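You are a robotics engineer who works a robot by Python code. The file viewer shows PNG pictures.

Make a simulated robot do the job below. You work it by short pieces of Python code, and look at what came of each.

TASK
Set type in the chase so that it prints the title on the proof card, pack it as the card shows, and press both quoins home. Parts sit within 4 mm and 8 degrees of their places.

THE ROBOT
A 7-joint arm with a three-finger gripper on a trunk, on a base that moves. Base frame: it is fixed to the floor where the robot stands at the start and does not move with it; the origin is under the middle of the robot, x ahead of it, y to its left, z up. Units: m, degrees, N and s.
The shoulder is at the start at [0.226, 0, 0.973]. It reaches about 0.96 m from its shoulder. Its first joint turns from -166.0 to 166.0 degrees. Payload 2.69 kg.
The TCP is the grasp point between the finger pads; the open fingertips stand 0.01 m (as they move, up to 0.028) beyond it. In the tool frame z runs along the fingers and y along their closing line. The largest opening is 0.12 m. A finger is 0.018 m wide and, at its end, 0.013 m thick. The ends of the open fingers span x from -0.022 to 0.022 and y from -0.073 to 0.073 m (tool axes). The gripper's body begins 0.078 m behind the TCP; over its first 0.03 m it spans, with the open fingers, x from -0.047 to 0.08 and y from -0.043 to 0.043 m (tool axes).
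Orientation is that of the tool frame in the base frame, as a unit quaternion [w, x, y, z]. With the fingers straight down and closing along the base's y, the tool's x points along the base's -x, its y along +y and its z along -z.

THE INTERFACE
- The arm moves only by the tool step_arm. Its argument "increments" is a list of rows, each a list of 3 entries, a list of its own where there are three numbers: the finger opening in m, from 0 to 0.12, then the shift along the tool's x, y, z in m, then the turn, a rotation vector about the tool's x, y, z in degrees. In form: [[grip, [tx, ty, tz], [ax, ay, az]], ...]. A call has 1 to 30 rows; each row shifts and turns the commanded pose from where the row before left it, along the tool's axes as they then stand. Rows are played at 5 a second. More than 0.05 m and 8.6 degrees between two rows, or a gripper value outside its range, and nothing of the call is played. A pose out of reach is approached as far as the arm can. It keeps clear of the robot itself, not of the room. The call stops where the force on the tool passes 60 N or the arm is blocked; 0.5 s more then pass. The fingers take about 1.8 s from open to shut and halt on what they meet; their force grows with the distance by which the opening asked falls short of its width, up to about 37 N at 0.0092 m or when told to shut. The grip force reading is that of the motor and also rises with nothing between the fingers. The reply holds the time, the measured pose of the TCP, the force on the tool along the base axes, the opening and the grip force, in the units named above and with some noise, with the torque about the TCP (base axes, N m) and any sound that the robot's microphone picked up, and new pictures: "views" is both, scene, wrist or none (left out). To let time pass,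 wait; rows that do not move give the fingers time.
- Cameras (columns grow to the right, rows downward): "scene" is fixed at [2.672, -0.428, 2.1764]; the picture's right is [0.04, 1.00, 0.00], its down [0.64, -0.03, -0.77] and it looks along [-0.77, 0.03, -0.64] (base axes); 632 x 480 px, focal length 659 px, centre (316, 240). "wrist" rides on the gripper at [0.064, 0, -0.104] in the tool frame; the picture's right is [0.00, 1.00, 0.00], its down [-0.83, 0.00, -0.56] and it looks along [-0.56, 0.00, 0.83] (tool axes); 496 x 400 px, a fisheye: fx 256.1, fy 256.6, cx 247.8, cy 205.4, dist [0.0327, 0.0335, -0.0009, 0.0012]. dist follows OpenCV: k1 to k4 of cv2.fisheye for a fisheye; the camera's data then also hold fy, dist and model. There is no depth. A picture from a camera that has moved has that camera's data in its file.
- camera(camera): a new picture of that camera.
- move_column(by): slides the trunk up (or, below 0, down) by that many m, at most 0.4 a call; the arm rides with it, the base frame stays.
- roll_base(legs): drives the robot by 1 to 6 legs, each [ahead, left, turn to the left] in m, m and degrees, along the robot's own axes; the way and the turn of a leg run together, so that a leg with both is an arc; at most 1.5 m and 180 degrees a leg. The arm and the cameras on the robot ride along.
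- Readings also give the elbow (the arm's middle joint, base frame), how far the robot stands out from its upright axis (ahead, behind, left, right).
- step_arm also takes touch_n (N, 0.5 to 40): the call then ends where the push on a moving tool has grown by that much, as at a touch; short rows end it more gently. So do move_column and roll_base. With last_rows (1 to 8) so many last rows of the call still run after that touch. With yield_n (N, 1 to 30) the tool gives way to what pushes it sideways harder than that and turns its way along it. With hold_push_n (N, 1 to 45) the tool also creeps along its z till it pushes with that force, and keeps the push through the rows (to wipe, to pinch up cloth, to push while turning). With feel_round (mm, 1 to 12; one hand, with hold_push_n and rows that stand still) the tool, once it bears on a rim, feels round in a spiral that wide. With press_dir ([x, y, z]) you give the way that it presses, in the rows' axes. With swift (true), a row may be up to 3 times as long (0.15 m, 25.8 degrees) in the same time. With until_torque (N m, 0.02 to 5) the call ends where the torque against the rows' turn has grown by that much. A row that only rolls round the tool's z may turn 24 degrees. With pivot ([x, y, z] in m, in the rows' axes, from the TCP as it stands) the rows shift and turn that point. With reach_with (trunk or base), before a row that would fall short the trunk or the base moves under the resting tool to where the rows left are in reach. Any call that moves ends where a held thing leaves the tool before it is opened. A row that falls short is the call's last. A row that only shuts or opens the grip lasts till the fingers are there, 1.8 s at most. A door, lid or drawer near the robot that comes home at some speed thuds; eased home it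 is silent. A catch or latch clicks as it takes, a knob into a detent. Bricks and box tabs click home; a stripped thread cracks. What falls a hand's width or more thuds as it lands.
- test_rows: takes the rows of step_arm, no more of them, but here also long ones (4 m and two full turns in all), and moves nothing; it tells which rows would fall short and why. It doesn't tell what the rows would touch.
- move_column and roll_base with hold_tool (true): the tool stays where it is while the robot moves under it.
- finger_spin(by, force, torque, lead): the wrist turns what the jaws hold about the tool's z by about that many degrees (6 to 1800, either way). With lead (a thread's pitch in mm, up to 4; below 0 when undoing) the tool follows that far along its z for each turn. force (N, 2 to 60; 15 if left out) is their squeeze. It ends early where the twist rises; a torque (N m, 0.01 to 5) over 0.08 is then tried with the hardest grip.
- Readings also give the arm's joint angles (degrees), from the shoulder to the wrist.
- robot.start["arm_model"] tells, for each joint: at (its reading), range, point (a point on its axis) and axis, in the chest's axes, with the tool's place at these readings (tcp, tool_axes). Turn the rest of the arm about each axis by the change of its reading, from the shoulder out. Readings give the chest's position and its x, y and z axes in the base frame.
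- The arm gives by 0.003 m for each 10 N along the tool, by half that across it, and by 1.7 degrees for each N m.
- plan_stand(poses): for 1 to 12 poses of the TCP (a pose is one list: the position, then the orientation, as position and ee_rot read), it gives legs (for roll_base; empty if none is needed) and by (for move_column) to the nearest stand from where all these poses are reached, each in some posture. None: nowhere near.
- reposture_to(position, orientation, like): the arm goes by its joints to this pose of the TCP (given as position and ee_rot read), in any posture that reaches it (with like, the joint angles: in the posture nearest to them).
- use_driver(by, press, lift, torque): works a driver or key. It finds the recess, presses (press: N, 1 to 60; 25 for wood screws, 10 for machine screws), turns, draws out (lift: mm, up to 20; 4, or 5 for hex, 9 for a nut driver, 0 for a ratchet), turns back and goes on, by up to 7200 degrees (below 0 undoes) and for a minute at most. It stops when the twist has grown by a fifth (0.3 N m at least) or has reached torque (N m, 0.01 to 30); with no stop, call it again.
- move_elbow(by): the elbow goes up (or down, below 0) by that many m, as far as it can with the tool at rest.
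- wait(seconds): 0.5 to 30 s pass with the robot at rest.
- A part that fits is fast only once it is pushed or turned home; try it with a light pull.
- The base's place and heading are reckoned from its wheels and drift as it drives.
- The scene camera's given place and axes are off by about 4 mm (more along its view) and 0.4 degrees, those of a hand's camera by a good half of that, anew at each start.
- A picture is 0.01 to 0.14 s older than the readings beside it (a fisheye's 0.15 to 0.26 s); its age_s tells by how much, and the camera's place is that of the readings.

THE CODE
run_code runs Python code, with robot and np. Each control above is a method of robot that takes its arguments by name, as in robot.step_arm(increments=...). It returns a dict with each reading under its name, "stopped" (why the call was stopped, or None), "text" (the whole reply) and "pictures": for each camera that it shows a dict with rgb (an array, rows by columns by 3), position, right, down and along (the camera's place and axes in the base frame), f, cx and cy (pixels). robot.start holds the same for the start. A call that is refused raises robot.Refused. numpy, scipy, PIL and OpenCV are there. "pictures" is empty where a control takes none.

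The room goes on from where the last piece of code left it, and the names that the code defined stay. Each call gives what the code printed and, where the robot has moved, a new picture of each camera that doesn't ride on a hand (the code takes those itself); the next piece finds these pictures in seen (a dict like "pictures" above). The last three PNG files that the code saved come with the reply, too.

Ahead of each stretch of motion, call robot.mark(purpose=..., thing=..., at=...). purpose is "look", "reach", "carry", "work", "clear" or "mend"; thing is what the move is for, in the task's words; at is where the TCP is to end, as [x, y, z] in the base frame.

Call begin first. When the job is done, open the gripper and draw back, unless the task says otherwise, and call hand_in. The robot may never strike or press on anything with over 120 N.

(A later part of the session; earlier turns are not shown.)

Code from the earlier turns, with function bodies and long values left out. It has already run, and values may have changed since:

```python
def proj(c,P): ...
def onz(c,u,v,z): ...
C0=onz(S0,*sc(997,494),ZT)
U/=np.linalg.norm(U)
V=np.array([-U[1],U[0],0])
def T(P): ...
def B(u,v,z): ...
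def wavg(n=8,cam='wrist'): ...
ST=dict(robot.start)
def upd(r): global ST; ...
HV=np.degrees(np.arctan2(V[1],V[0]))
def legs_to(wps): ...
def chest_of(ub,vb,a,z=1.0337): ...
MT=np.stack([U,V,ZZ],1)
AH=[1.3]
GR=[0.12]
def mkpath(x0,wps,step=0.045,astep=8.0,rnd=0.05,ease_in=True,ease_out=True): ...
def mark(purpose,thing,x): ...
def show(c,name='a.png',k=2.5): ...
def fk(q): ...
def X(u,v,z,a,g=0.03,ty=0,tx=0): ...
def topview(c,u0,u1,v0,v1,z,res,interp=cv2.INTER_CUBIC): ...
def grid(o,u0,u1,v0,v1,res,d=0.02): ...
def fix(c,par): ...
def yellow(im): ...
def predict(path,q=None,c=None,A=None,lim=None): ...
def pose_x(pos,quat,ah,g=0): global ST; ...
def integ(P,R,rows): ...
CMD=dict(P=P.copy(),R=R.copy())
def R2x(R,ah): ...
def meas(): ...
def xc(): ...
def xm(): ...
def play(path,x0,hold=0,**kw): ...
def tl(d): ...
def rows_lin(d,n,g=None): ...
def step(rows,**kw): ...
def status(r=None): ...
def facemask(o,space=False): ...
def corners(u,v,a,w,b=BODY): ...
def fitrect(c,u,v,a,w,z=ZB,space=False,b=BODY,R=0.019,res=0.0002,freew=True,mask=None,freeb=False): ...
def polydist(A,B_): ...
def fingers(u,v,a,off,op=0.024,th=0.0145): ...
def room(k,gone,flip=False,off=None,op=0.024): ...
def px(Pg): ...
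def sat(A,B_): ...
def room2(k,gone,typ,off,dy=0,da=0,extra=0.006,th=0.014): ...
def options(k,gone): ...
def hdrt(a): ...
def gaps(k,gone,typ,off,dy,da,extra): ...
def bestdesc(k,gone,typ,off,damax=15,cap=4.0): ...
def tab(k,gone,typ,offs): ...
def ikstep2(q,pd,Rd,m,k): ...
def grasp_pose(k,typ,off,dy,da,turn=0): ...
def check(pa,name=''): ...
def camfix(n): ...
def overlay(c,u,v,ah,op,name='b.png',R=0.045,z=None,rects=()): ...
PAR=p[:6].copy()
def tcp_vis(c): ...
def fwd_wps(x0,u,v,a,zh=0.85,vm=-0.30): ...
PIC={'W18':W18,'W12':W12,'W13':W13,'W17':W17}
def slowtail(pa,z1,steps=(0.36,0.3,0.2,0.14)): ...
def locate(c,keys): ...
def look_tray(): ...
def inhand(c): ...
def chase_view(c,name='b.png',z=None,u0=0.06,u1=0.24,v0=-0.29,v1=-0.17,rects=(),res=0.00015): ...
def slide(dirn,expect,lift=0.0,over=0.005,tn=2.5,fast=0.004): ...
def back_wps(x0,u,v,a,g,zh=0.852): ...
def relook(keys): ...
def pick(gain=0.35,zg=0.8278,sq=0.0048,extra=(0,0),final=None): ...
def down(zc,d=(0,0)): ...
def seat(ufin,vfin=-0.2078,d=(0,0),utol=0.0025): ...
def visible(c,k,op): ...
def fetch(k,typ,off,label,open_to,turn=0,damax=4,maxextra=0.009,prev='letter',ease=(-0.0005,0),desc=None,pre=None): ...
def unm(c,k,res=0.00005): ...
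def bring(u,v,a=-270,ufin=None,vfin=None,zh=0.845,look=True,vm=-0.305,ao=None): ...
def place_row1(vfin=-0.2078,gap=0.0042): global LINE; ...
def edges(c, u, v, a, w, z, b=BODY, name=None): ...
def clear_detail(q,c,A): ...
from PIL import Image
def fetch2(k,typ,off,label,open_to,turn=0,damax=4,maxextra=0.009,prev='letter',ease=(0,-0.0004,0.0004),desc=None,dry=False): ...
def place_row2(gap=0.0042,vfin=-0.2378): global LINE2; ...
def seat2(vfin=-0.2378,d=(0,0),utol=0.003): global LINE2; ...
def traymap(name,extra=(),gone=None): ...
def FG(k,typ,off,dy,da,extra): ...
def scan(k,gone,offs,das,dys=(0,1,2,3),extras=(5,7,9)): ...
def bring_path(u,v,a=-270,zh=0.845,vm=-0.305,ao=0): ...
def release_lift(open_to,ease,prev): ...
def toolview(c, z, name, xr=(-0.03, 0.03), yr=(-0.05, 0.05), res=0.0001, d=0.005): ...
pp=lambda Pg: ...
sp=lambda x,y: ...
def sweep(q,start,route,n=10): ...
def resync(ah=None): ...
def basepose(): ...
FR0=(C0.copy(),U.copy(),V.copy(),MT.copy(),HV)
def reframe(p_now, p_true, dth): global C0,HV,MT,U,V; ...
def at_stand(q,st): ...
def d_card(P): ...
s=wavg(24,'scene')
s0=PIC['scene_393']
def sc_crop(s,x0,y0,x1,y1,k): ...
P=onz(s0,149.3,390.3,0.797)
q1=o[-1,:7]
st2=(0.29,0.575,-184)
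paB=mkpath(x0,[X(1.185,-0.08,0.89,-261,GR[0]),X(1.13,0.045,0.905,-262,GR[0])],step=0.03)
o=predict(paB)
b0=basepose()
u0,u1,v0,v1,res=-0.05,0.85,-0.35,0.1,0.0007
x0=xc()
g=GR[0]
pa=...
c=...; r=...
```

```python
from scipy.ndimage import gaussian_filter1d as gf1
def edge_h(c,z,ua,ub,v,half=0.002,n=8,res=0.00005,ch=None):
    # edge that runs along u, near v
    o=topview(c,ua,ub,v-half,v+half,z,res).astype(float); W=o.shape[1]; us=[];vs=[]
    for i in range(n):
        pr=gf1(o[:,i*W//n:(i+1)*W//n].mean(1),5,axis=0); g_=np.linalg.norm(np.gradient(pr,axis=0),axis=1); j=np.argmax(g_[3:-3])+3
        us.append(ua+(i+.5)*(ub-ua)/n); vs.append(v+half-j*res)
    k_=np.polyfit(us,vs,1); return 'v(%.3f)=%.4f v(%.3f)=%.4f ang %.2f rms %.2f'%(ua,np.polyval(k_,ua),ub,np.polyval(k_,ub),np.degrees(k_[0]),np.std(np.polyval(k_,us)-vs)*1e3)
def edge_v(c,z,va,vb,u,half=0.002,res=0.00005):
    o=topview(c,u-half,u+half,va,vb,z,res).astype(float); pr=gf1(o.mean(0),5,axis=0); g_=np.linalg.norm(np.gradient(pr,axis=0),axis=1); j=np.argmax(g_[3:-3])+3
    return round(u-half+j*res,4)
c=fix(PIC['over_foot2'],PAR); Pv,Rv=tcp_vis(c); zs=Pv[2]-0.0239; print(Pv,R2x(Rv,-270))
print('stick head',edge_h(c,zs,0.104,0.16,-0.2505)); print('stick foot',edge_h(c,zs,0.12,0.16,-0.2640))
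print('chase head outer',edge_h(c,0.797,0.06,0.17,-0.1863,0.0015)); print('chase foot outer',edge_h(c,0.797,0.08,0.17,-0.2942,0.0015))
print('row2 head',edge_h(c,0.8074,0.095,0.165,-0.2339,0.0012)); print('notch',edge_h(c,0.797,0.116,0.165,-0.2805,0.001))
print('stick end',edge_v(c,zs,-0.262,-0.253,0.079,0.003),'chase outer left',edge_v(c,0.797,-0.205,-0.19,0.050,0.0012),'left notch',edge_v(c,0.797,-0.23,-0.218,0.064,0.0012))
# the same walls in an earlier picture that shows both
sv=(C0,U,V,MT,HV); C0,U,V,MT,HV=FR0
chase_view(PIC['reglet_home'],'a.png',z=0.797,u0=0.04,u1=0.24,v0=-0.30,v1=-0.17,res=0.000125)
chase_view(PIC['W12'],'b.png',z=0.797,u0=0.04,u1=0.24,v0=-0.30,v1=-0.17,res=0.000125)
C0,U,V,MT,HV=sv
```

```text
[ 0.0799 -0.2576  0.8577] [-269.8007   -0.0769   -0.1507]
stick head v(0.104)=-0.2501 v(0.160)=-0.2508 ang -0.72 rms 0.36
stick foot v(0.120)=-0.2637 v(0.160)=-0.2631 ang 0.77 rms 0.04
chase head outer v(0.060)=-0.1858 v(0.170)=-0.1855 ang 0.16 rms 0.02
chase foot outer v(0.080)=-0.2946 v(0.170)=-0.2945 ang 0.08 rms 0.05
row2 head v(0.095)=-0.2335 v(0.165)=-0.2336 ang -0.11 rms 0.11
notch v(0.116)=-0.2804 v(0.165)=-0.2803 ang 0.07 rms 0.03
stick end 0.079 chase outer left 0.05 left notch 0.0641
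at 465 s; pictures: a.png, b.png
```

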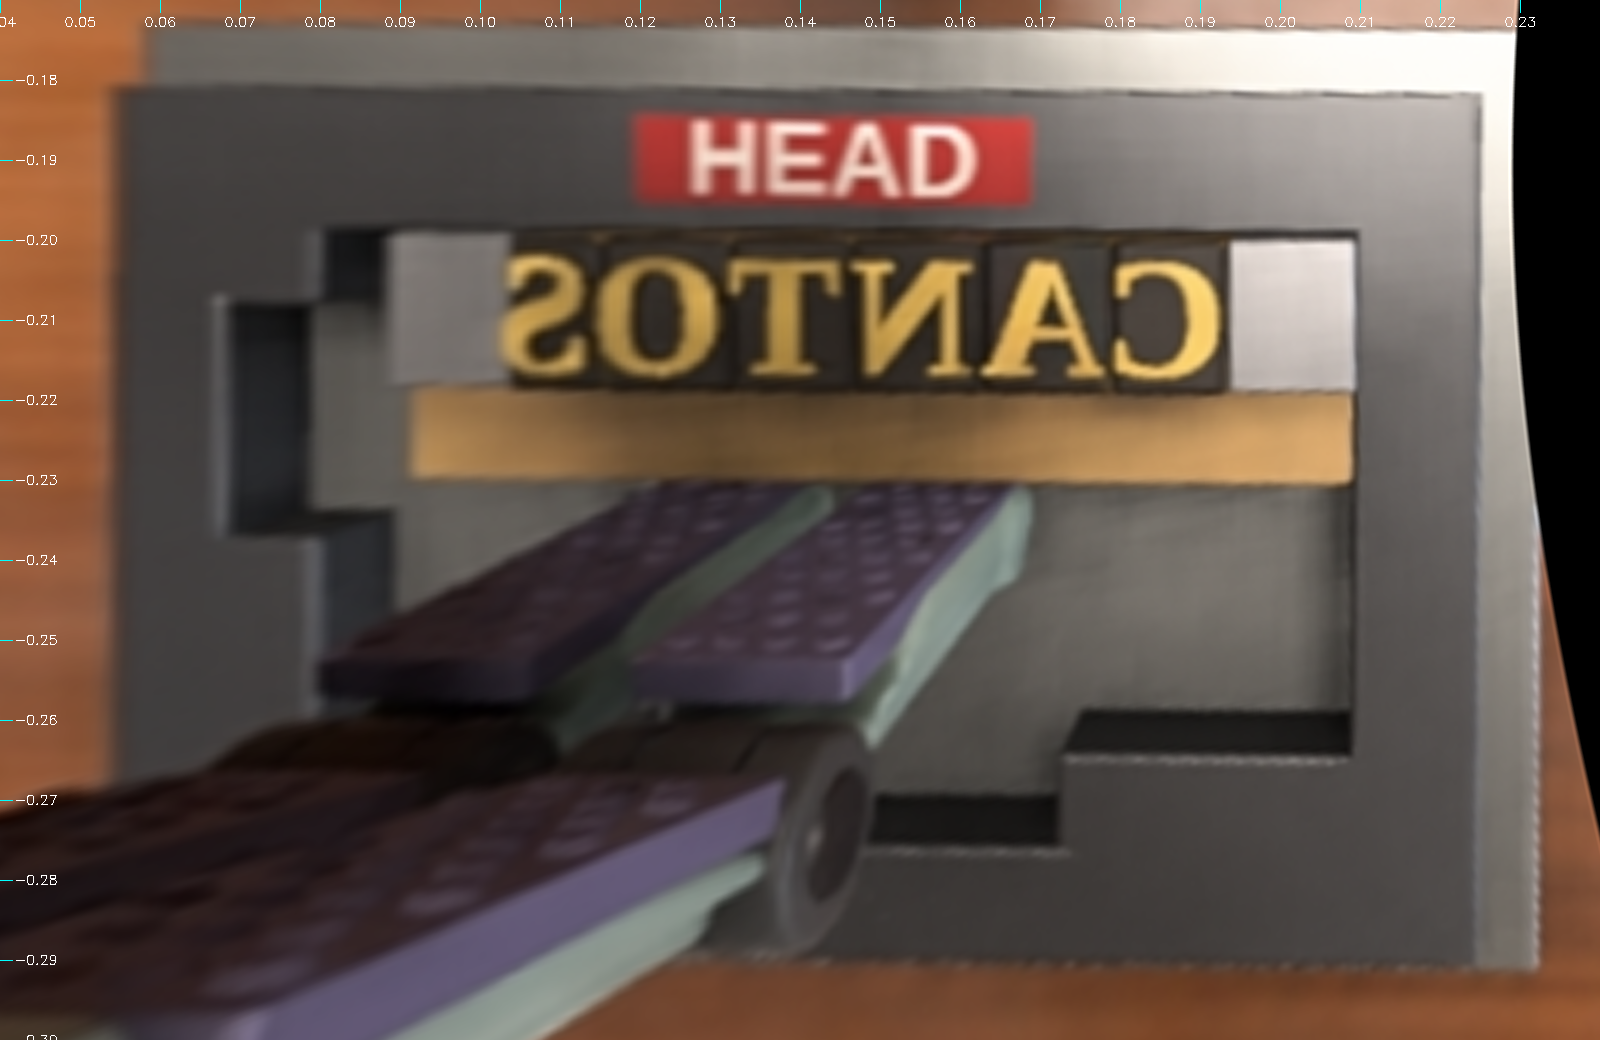

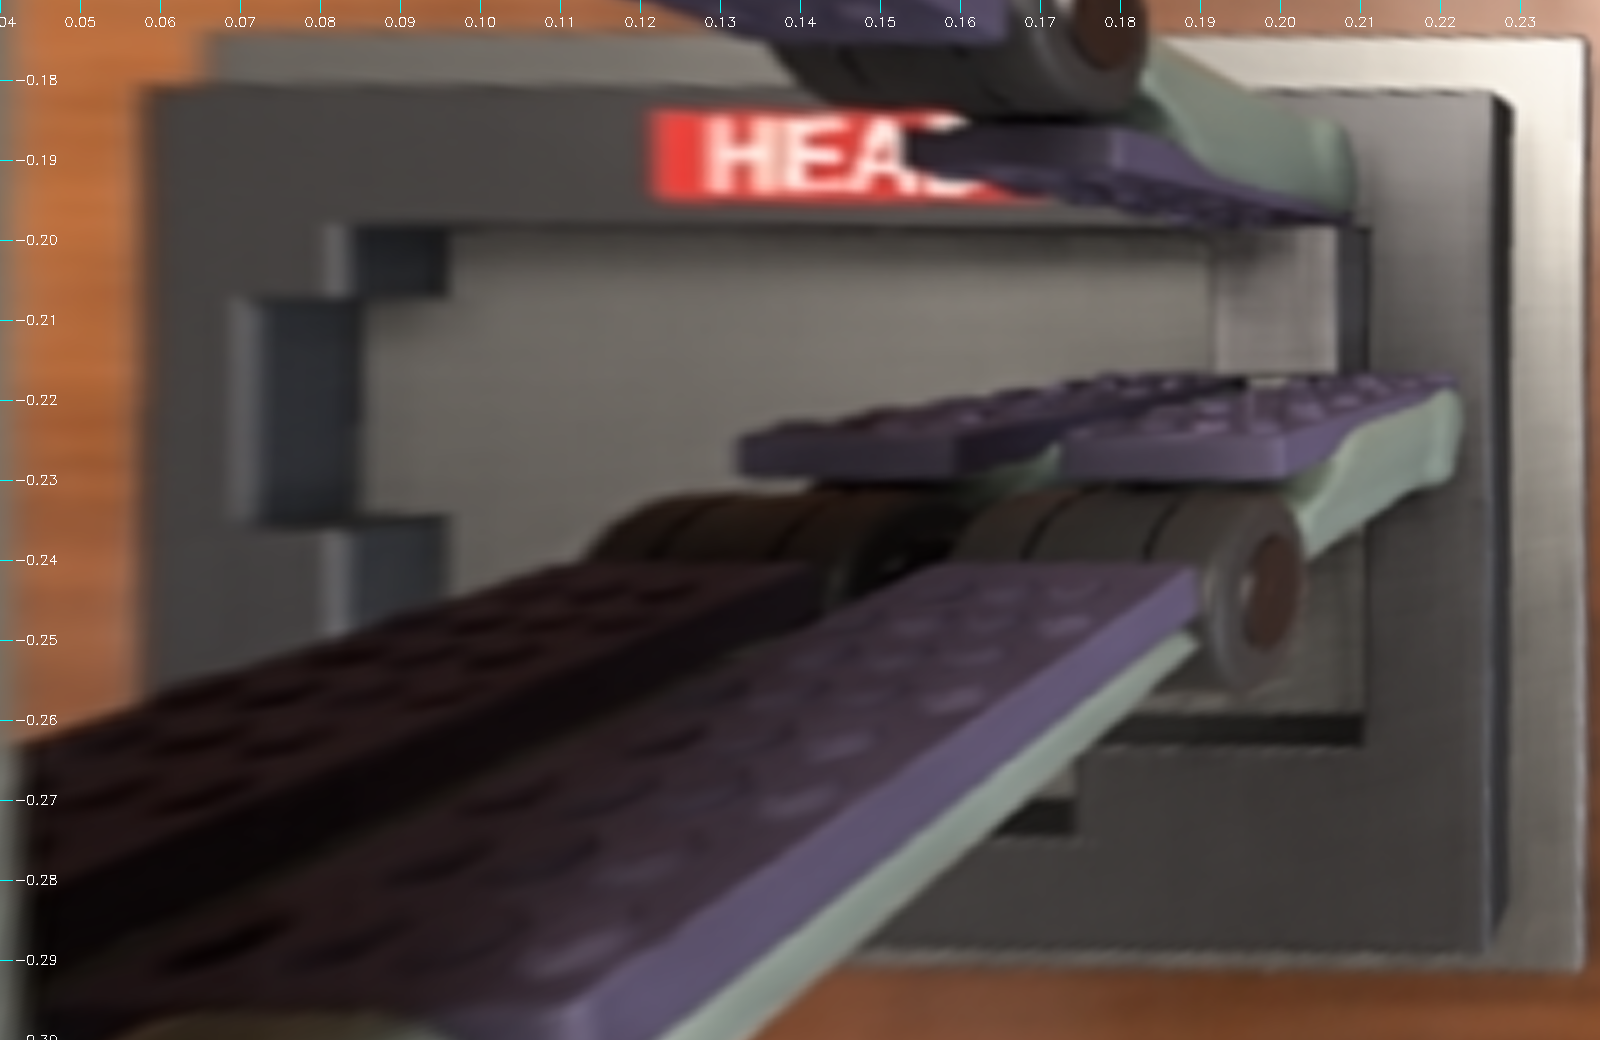

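```python
x0=xc(); x1=x0.copy(); x1[0]-=0.0025; x1[1]-=0.0028; x1[3]-=0.7
zt=0.8388-0.0005
pa=np.array([np.r_[x1[:2],z,x1[3:]] for z in x0[2]+(zt-x0[2])*np.array([0.12,0.3,0.55,0.75,0.9,1])])
r=play(pa,x0,hold=1,touch_n=2.0); status(r)
c=fix(wavg(16),PAR); PIC['over_foot3']=c; Pv,Rv=tcp_vis(c); zs=Pv[2]-0.0239; print(Pv,R2x(Rv,-270))
u0,u1,v0,v1,res=0.04,0.175,-0.30,-0.20,0.0001
Image.fromarray(grid(topview(c,u0,u1,v0,v1,0.8074,res),u0,u1,v0,v1,res,0.01)).save('a.png')
print('stick foot',edge_h(c,zs,0.116,0.155,-0.2668,0.0015)); print('chase foot outer',edge_h(c,0.797,0.08,0.16,-0.2945,0.002)); print('notch',edge_h(c,0.797,0.116,0.16,-0.2805,0.0015))
print('stick end',edge_v(c,zs,-0.265,-0.256,0.0765,0.003),'chase outer left',edge_v(c,0.797,-0.205,-0.19,0.050,0.002),'left notch',edge_v(c,0.797,-0.23,-0.218,0.064,0.002))
```

```text
t 466.3 stop: - | TCP [ 0.0806 -0.2598  0.8395] a,ty,tx [-270.8   -0.     0.1] m-cmd [-0.9  1.   1.2] open 0.014 gf 26.5 F [0.  0.5 0.6] meanF None q [48.3, 93.0, -88.1, 67.1, -88.0, 92.9, -74.0]
[ 0.0795 -0.2596  0.8401] [-270.6319    0.0035   -0.017 ]
stick foot v(0.116)=-0.2664 v(0.155)=-0.2662 ang 0.32 rms 0.06
chase foot outer v(0.080)=-0.2930 v(0.160)=-0.2929 ang 0.04 rms 0.03
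notch v(0.116)=-0.2793 v(0.160)=-0.2792 ang 0.12 rms 0.03
stick end 0.0786 chase outer left 0.0508 left notch 0.0651
at 466 s; pictures: scene, a.png
```

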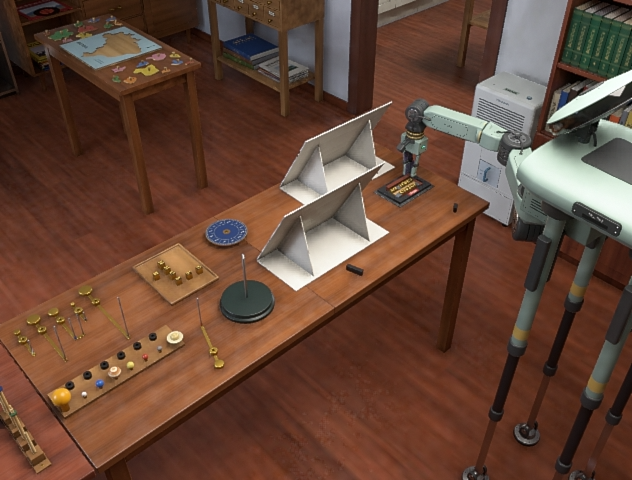

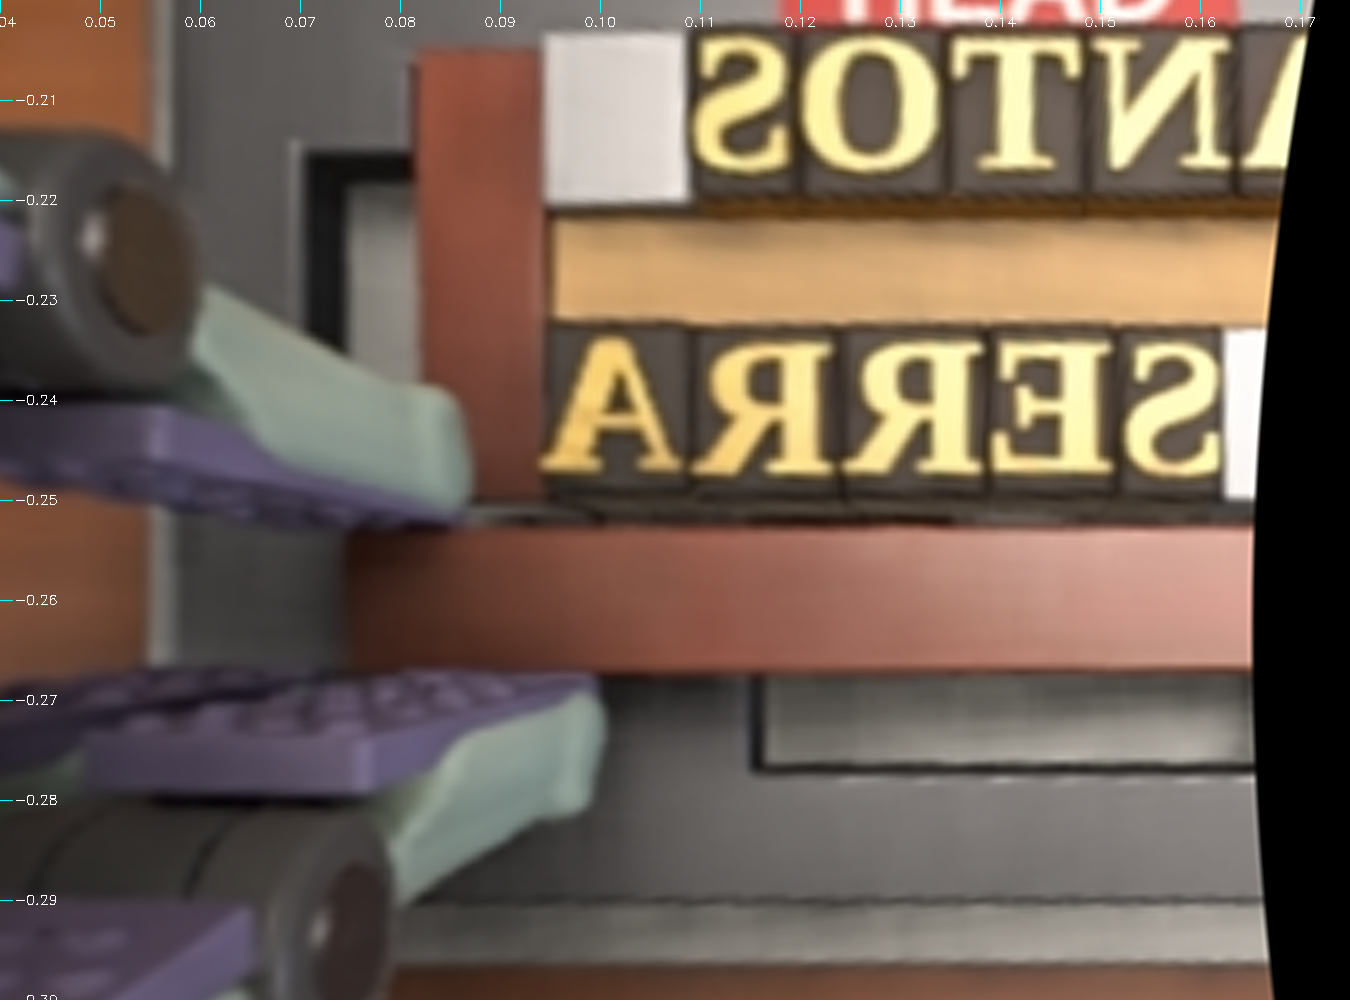

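```python
def rep(name='a.png'):
    c=fix(wavg(16),PAR); Pv,Rv=tcp_vis(c); zs=Pv[2]-0.0239; print(Pv,R2x(Rv,-270))
    u0,u1,v0,v1,res=0.04,0.175,-0.30,-0.20,0.0001
    Image.fromarray(grid(topview(c,u0,u1,v0,v1,0.8074,res),u0,u1,v0,v1,res,0.01)).save(name)
    print('stick foot',edge_h(c,zs,0.118,0.155,-0.2655,0.002)); print('notch',edge_h(c,0.797,0.118,0.16,-0.2795,0.002))
    print('stick end',edge_v(c,zs,-0.263,-0.256,0.078,0.003),'chase outer left',edge_v(c,0.797,-0.205,-0.19,0.051,0.002),'left notch',edge_v(c,0.797,-0.23,-0.218,0.065,0.002)); return c
x0=xc(); x1=x0.copy(); x1[0]-=0.001; x1[1]+=0.0014; x1[3]-=0.2; x1[2]-=0.0007
r=play(np.array([x1]),x0,hold=1); status(r); PIC['over_foot4']=rep()
```

```text
t 466.8 stop: - | TCP [ 0.0789 -0.2573  0.8391] a,ty,tx [-270.8   -0.    -0. ] m-cmd [-1.6  2.1  1.5] open 0.014 gf 26.1 F [-0.2 -0.2 -0.1] meanF None q [48.8, 92.9, -88.1, 67.8, -88.0, 92.8, -73.8]
[ 0.079  -0.2576  0.839 ] [-270.5929   -0.087    -0.0217]
stick foot v(0.118)=-0.2642 v(0.155)=-0.2641 ang 0.23 rms 0.05
notch v(0.118)=-0.2780 v(0.160)=-0.2783 ang -0.35 rms 0.23
stick end 0.0781 chase outer left 0.0502 left notch 0.0648
at 467 s; pictures: scene, a.png
```

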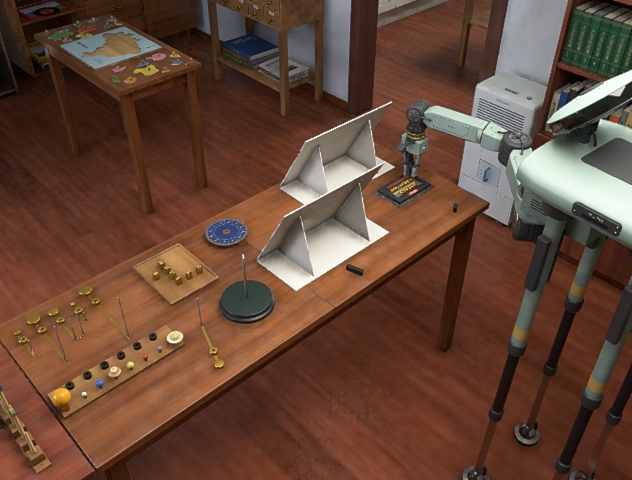

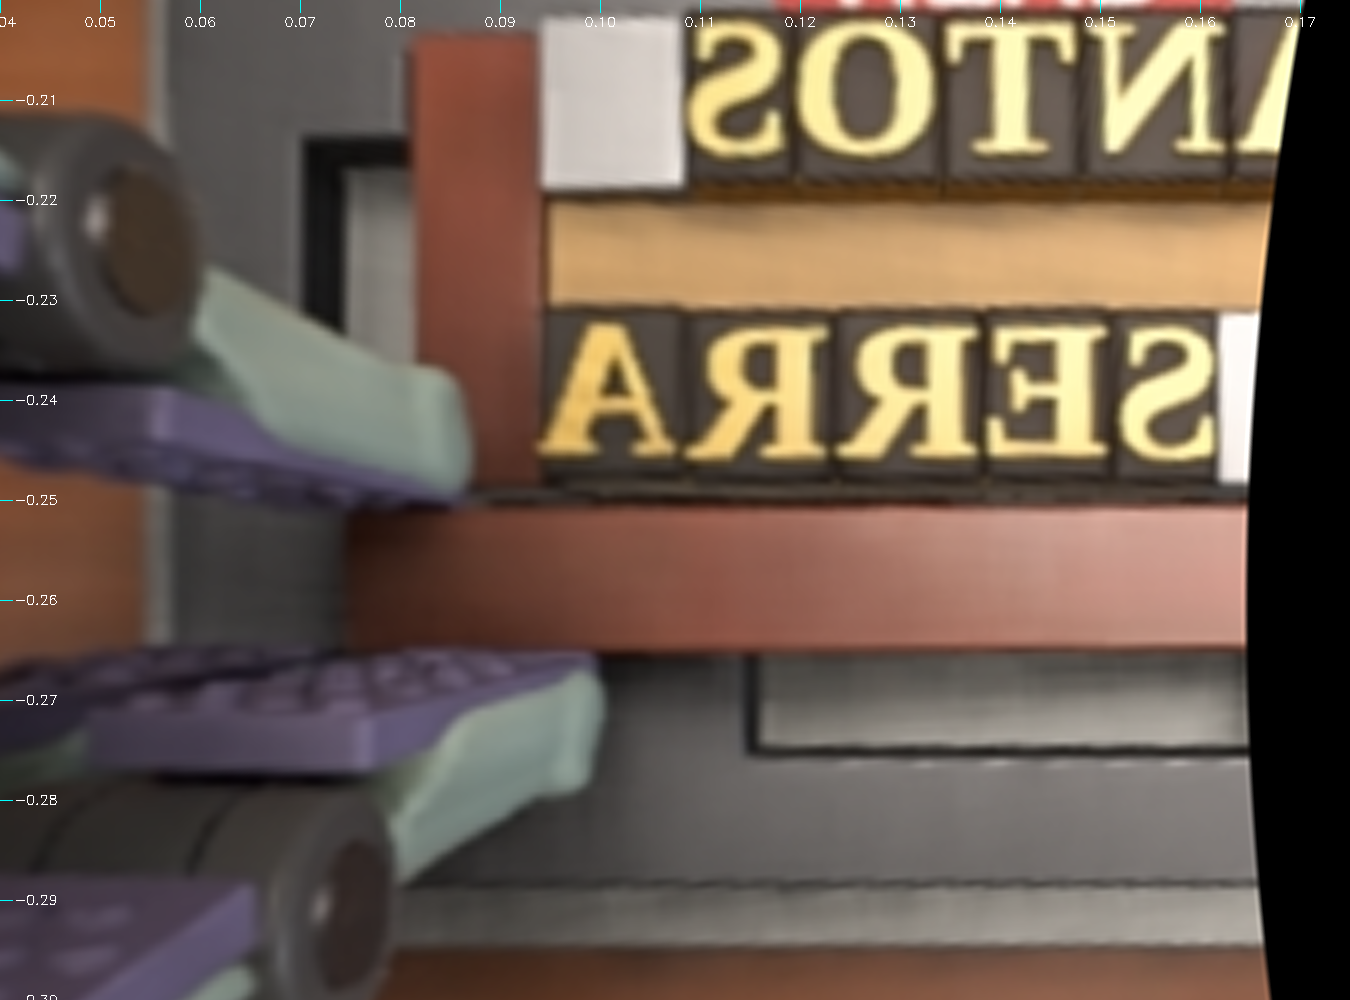

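```python
x0=xc(); x1=x0.copy(); x1[1]+=0.0009; x1[4]=1.0; x1[0]-=0.0003
x2=x1.copy(); x2[4]=2.1; x2[2]-=0.0003; x3=x2.copy(); x3[4]=3.0; x3[2]-=0.0003
r=play(np.array([x1,x2,x3]),x0,touch_n=2.0); status(r); print(ST['ft_torque'])
if r['stopped'] is None:
    u_=CMD['P'][0]; r=slide([1,0,0],0.003,over=0.005,tn=2.0); print('moved',CMD['P'][0]-u_)
PIC['over_foot5']=rep()
s=wavg(16,'scene'); Image.fromarray(sc_crop(s,370,150,440,215,14)).save('b.png')
```

```text
t 467.7 stop: - | TCP [ 0.0812 -0.2577  0.8387] a,ty,tx [-270.8    2.8    0.1] m-cmd [1.  0.8 1.7] open 0.014 gf 26.4 F [ 0.4  0.5 -0.1] meanF None q [48.3, 93.7, -89.3, 68.9, -89.4, 92.9, -72.3]
[0.0, 0.01, -0.01]
t 468.9 stop: stopped in row 3: the force on the tool changed by as much a | TCP [ 0.0813 -0.2563  0.8388] a,ty,tx [-270.9    2.9   -0.1] m-cmd [0.  2.2 1.8] open 0.014 gf 26.8 F [-0.2  0.1  0.3] meanF None q [48.4, 93.7, -89.3, 69.3, -89.5, 92.8, -71.9]
moved 0.0010847597955894739
[ 0.0811 -0.256   0.8394] [-270.8235    2.7918   -0.1928]
stick foot v(0.118)=-0.2634 v(0.155)=-0.2662 ang -4.42 rms 0.98
notch v(0.118)=-0.2787 v(0.160)=-0.2788 ang -0.03 rms 0.03
stick end 0.0789 chase outer left 0.051 left notch 0.0652
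at 469 s; pictures: scene, a.png, b.png
```

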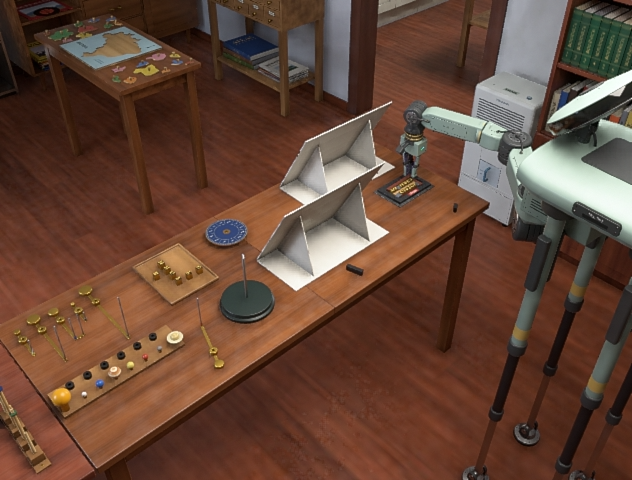

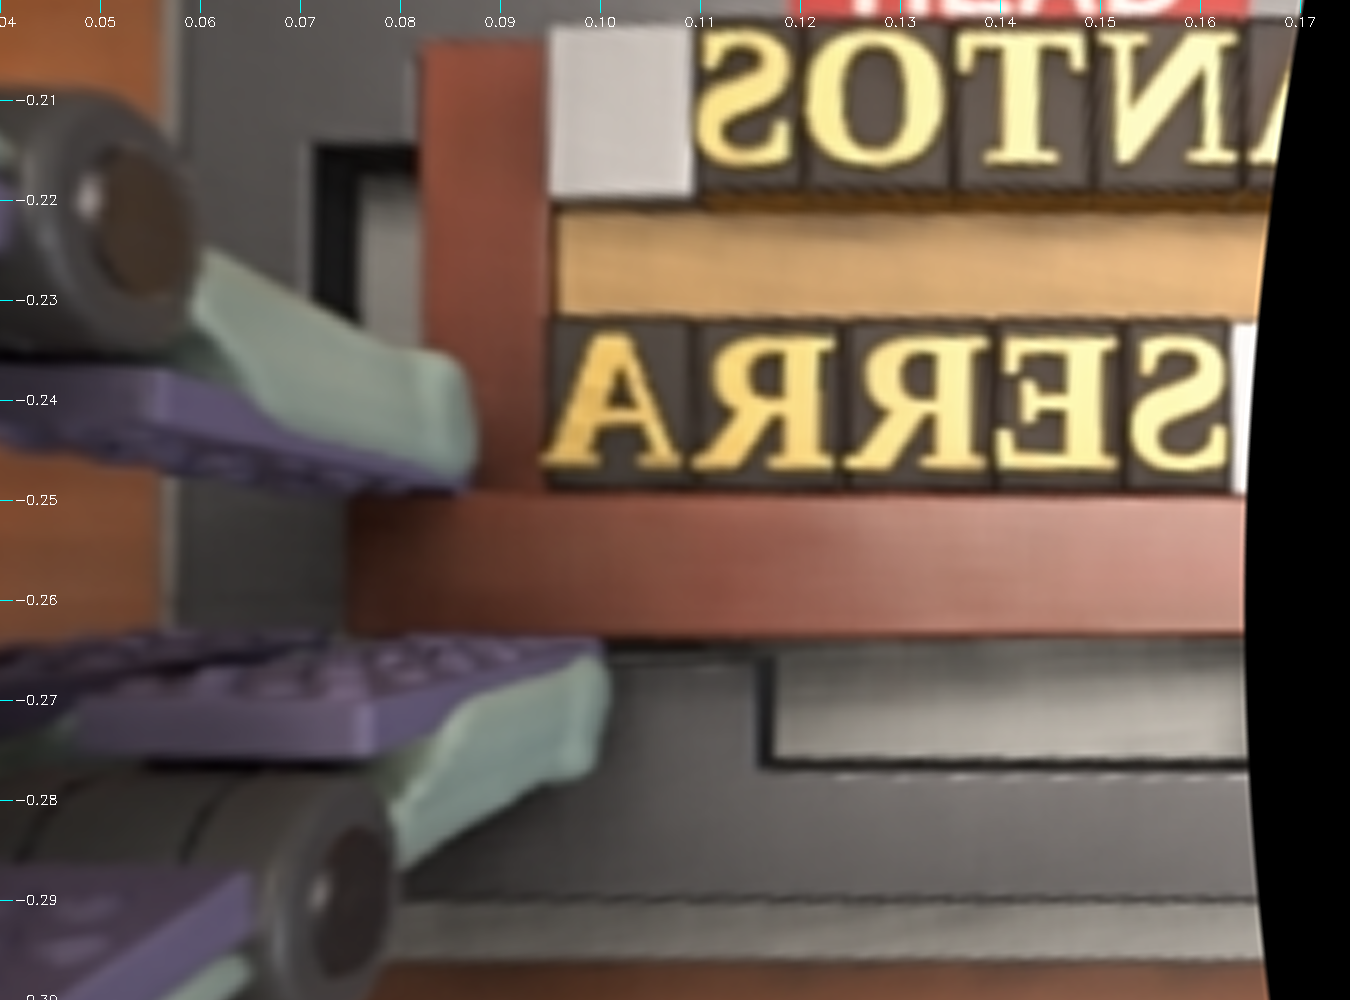

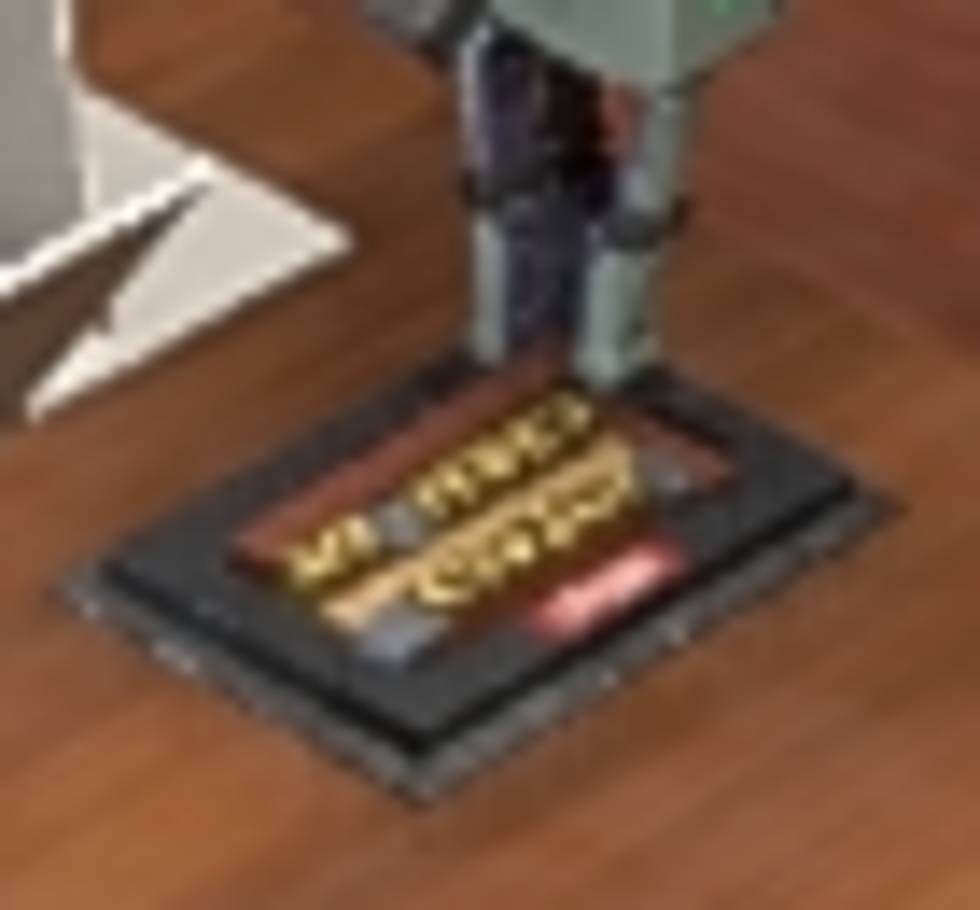

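```python
x0=xc(); print(x0); pa=[]
for t,dz in[(0.2,0.001),(0.5,0.0030),(0.8,0.0050),(1,0.0066),(1,0.0078),(1,0.009),(1,0.0102),(1,0.0114),(1,0.0126)]:
    x=x0.copy(); x[4]=x0[4]*(1-t); x[0]-=0.0007+0.0013*t; x[1]-=0.0006; x[2]-=dz; pa.append(x)
r=play(np.array(pa),x0,touch_n=3.0); status(r)
PIC['over_foot6']=rep()
```

```text
[   0.0813   -0.2585    0.837  -270.9       3.        0.        0.006 ]
t 471.2 stop: stopped in row 9: the force on the tool changed by as much a | TCP [ 0.0785 -0.2586  0.8291] a,ty,tx [-270.9    0.2   -0.2] m-cmd [-0.8  0.5  0. ] open 0.014 gf 26.2 F [ 0.1 -0.3  0. ] meanF None q [48.8, 92.4, -88.8, 67.9, -88.6, 91.9, -73.6]
[ 0.0784 -0.2586  0.8292] [-270.764     0.1371   -0.2292]
stick foot v(0.118)=-0.2654 v(0.155)=-0.2653 ang 0.18 rms 0.05
notch v(0.118)=-0.2781 v(0.160)=-0.2781 ang 0.01 rms 0.02
stick end 0.0758 chase outer left 0.0512 left notch 0.0656
at 471 s; pictures: scene, a.png
```

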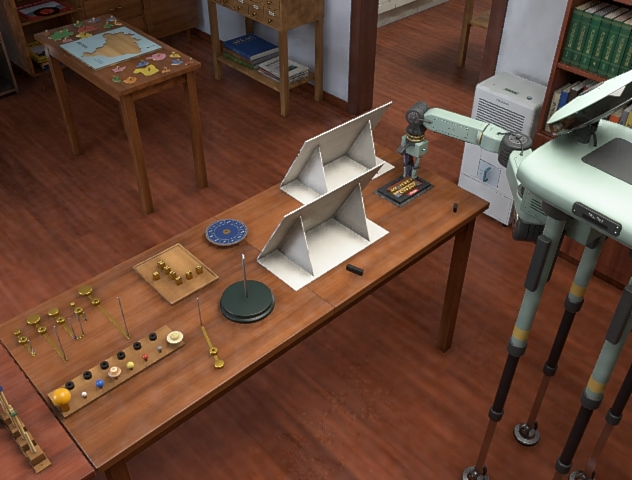

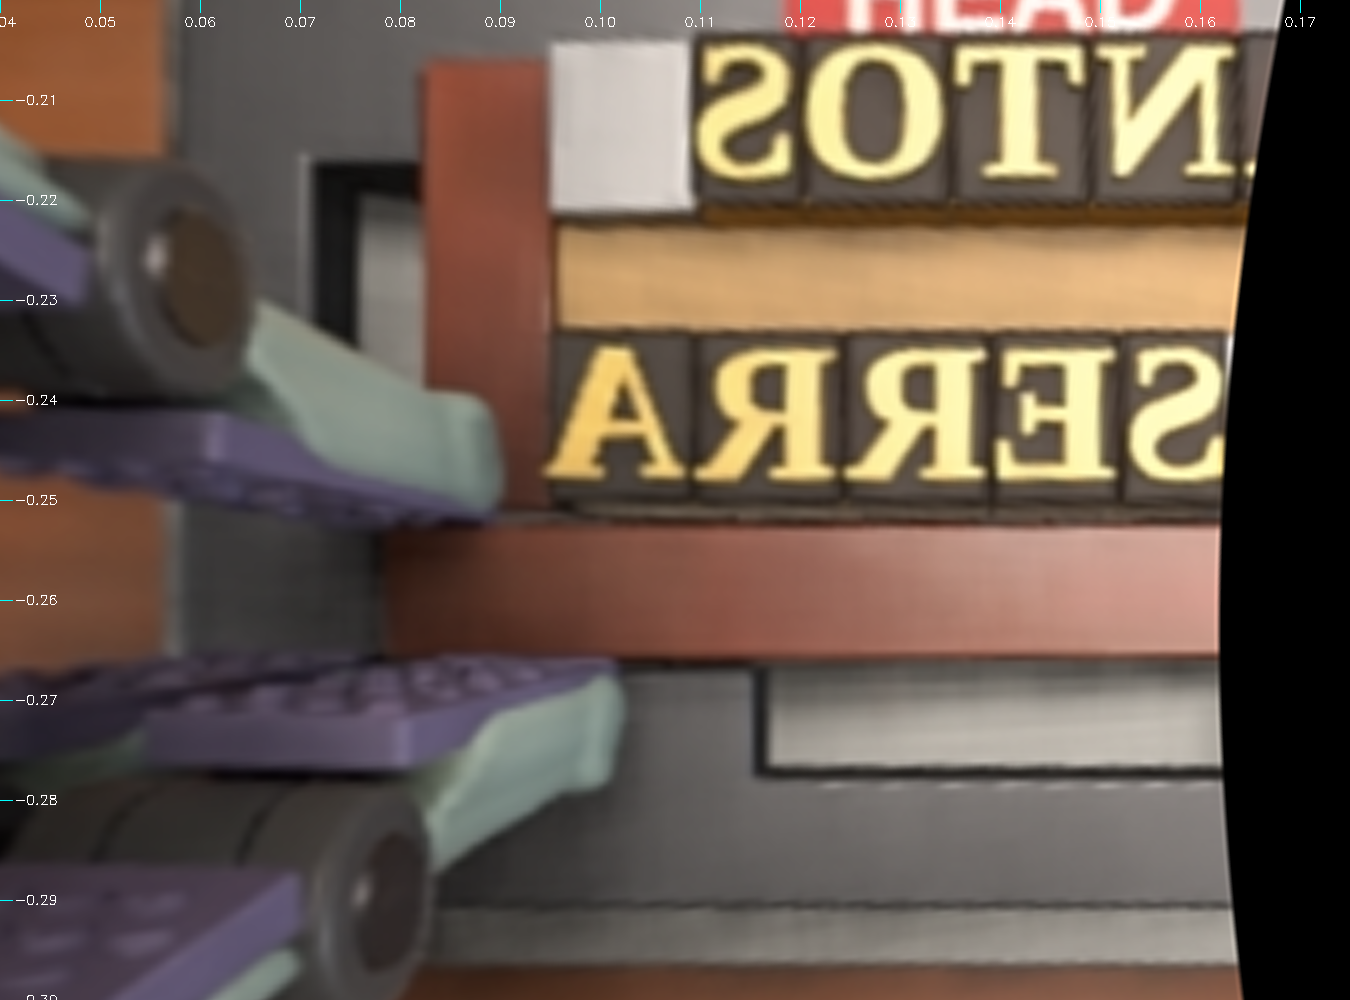

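```python
mark('clear','foot stick',X(0.078,-0.25,0.875,0))
r=step(rows_lin([0,0,0.0006],1)+[[0.020,[0,0,0],[0,0,0]]]); status(r)
PIC['rel_foot']=rep()
ims=[]
sv=(C0,U,V,MT,HV); C0,U,V,MT,HV=FR0
Pq=B(0.109,-0.038,0.792)
for n in['W12','reglet_home','over_reglet','seated_D','over_D','mend_reglet','seated_C','over_A3']:
    if n not in PIC: continue
    c=PIC[n]; uv=proj(fix(c,PAR),Pq); x,y=int(495-uv[0]),int(399-uv[1]); print(n,x,y,T(c['position']).round(3))
    im=np.pad(c['rgb'][::-1,::-1],((40,40),(40,40),(0,0)))[y:y+80,x:x+80].astype(float)/255
    if im.shape[:2]==(80,80): ims.append(np.array(Image.fromarray((im**0.55*255).astype(np.uint8)).resize((400,400),Image.BICUBIC)))
C0,U,V,MT,HV=sv
ims=ims[:6]
while len(ims)%3: ims.append(ims[0]*0)
Image.fromarray(np.vstack([np.hstack(ims[i:i+3]) for i in range(0,len(ims),3)])).save('b.png')
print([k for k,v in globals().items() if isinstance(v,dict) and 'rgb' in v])
```

```text
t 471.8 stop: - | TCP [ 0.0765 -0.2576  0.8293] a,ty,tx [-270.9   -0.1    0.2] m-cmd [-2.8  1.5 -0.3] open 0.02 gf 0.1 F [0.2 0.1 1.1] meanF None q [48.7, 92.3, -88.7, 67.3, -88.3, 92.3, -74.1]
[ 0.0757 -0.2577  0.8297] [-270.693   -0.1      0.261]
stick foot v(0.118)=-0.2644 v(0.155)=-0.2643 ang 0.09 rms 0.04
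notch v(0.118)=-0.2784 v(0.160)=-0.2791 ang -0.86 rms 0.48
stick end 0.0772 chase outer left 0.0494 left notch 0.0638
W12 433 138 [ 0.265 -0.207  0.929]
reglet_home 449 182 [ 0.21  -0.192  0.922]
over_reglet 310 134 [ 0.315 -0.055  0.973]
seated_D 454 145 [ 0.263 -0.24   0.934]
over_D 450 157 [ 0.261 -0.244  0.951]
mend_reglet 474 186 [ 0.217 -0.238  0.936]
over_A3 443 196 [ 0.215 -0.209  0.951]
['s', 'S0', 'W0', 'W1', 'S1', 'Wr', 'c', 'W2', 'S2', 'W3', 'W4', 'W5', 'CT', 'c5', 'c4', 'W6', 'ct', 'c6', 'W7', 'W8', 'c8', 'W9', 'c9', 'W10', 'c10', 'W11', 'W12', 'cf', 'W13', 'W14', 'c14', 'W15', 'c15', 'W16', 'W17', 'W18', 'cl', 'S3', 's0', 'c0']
at 472 s; pictures: scene, a.png, b.png
```

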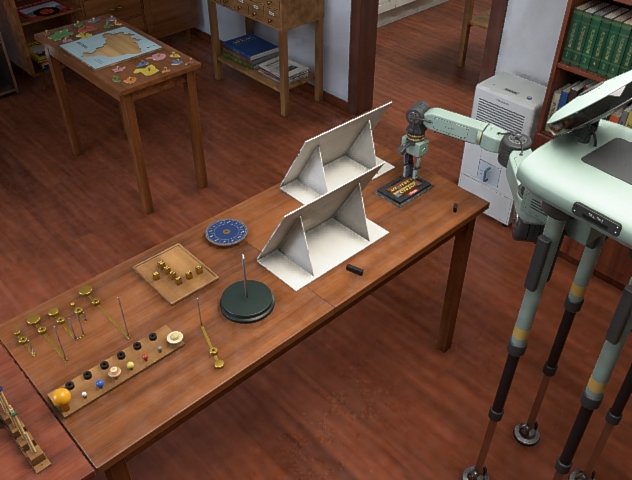

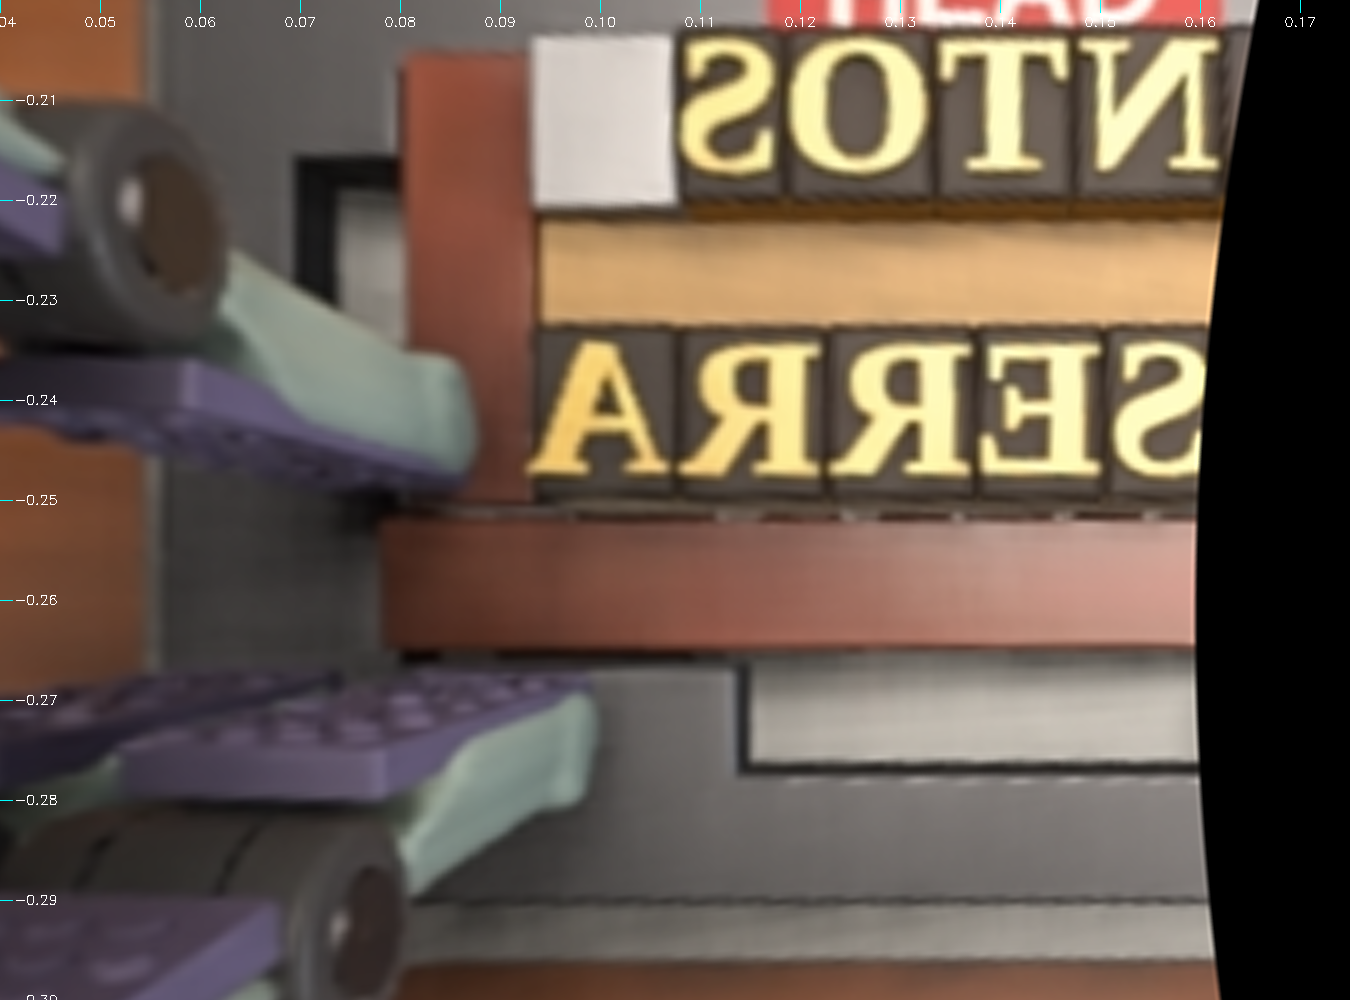

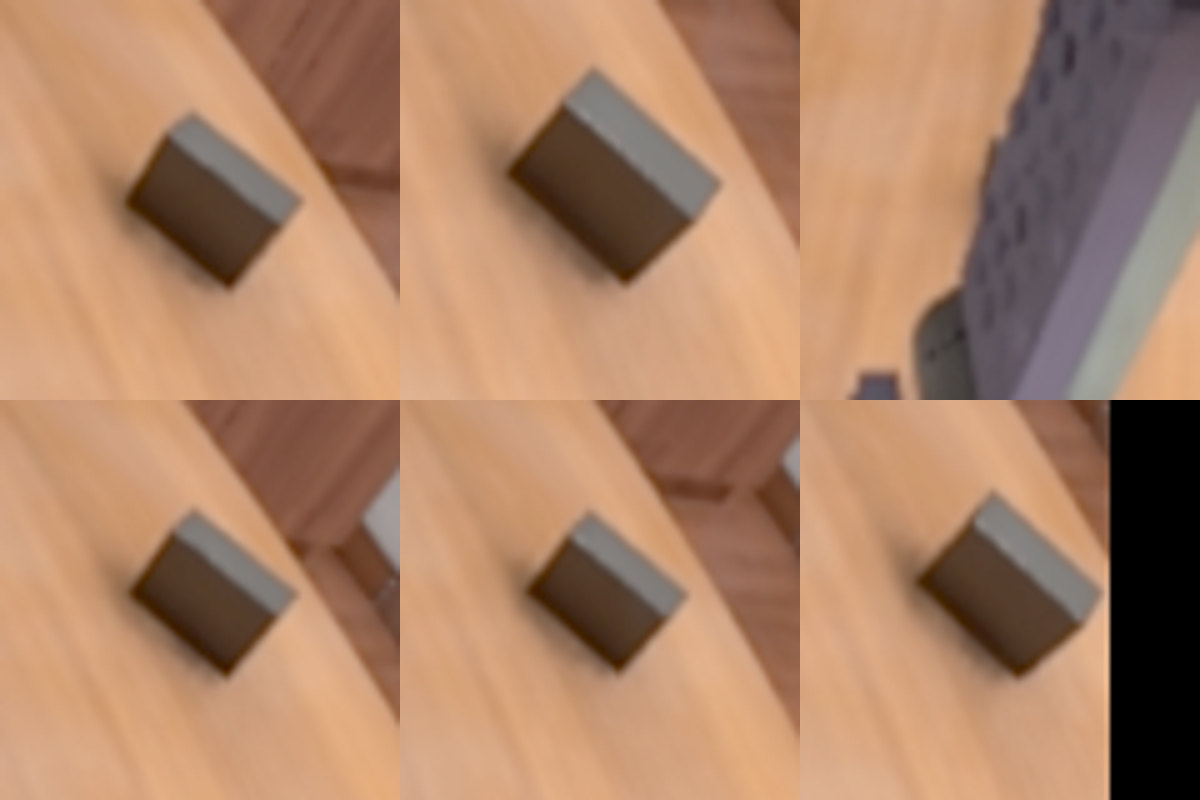

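```python
sv=(C0,U,V,MT,HV); C0,U,V,MT,HV=FR0
best=None
for n in['W0','W1','Wr','W2','W3','W4','W5']:
    c=globals()[n]; print(n,T(c['position']).round(2),(MT.T@np.array(c['along'])).round(2))
ims=[globals()[n]['rgb'][::-1,::-1] for n in['W0','W1','Wr','W2']]
Image.fromarray(np.vstack([np.hstack(ims[:2]),np.hstack(ims[2:])])).save('a.png')
def px_(n,x0,y0,X_,Y_):
    return (495-(x0-40+(X_+.5)/5-.5),399-(y0-40+(Y_+.5)/5-.5))
views={'W12':(433,138,0,0,dict(t1=(192,110),t2=(303,201),t3=(278,227),t4=(167,133),b4=(126,201),b3=(231,292))),
 'reglet_home':(449,182,400,0,dict(t1=(594,66),t2=(723,183),t3=(692,219),t4=(563,102),b4=(508,172),b3=(626,287))),
 'mend_reglet':(474,186,800,400,dict(t1=(994,489),t2=(1103,594),t3=(1083,622),t4=(973,520),b4=(917,578),b3=(1021,680)))}
for k in['t1','t2','t3','t4','b4','b3']:
    z=0.7815 if k[0]=='b' else 0.803
    print(k,[T(onz(fix(PIC[n],PAR),*px_(n,x0,y0,d[k][0]-ox,d[k][1]-oy),z))[:2].round(4) for n,(x0,y0,ox,oy,d) in views.items()])
C0,U,V,MT,HV=sv
```

```text
W0 [-0.32 -0.28  1.13] [ 0.36  0.42 -0.83]
W1 [ 0.27 -0.7   1.19] [-0.02  0.56 -0.83]
Wr [-0.32 -0.28  1.19] [ 0.36  0.43 -0.83]
W2 [ 0.33 -0.72  1.16] [-0.    0.78 -0.62]
W3 [ 0.79 -0.41  1.06] [ 0.44  0.33 -0.83]
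W4 [ 0.93 -0.43  1.06] [ 0.56  0.01 -0.83]
W5 [ 0.96 -0.45  0.97] [-0.07 -0.55 -0.83]
t1 [array([ 0.0952, -0.0398]), array([ 0.0911, -0.0381]), array([ 0.0921, -0.0403])]
t2 [array([ 0.1173, -0.0255]), array([ 0.1131, -0.023 ]), array([ 0.1144, -0.0259])]
t3 [array([ 0.1248, -0.0363]), array([ 0.1199, -0.0343]), array([ 0.1204, -0.0358])]
t4 [array([ 0.1029, -0.0499]), array([ 0.099, -0.049]), array([ 0.0996, -0.0508])]
b4 [array([ 0.098 , -0.0447]), array([ 0.0955, -0.0436]), array([ 0.0959, -0.0449])]
b3 [array([ 0.1203, -0.0301]), array([ 0.1176, -0.029 ]), array([ 0.1183, -0.0298])]
at 472 s; pictures: a.png
```

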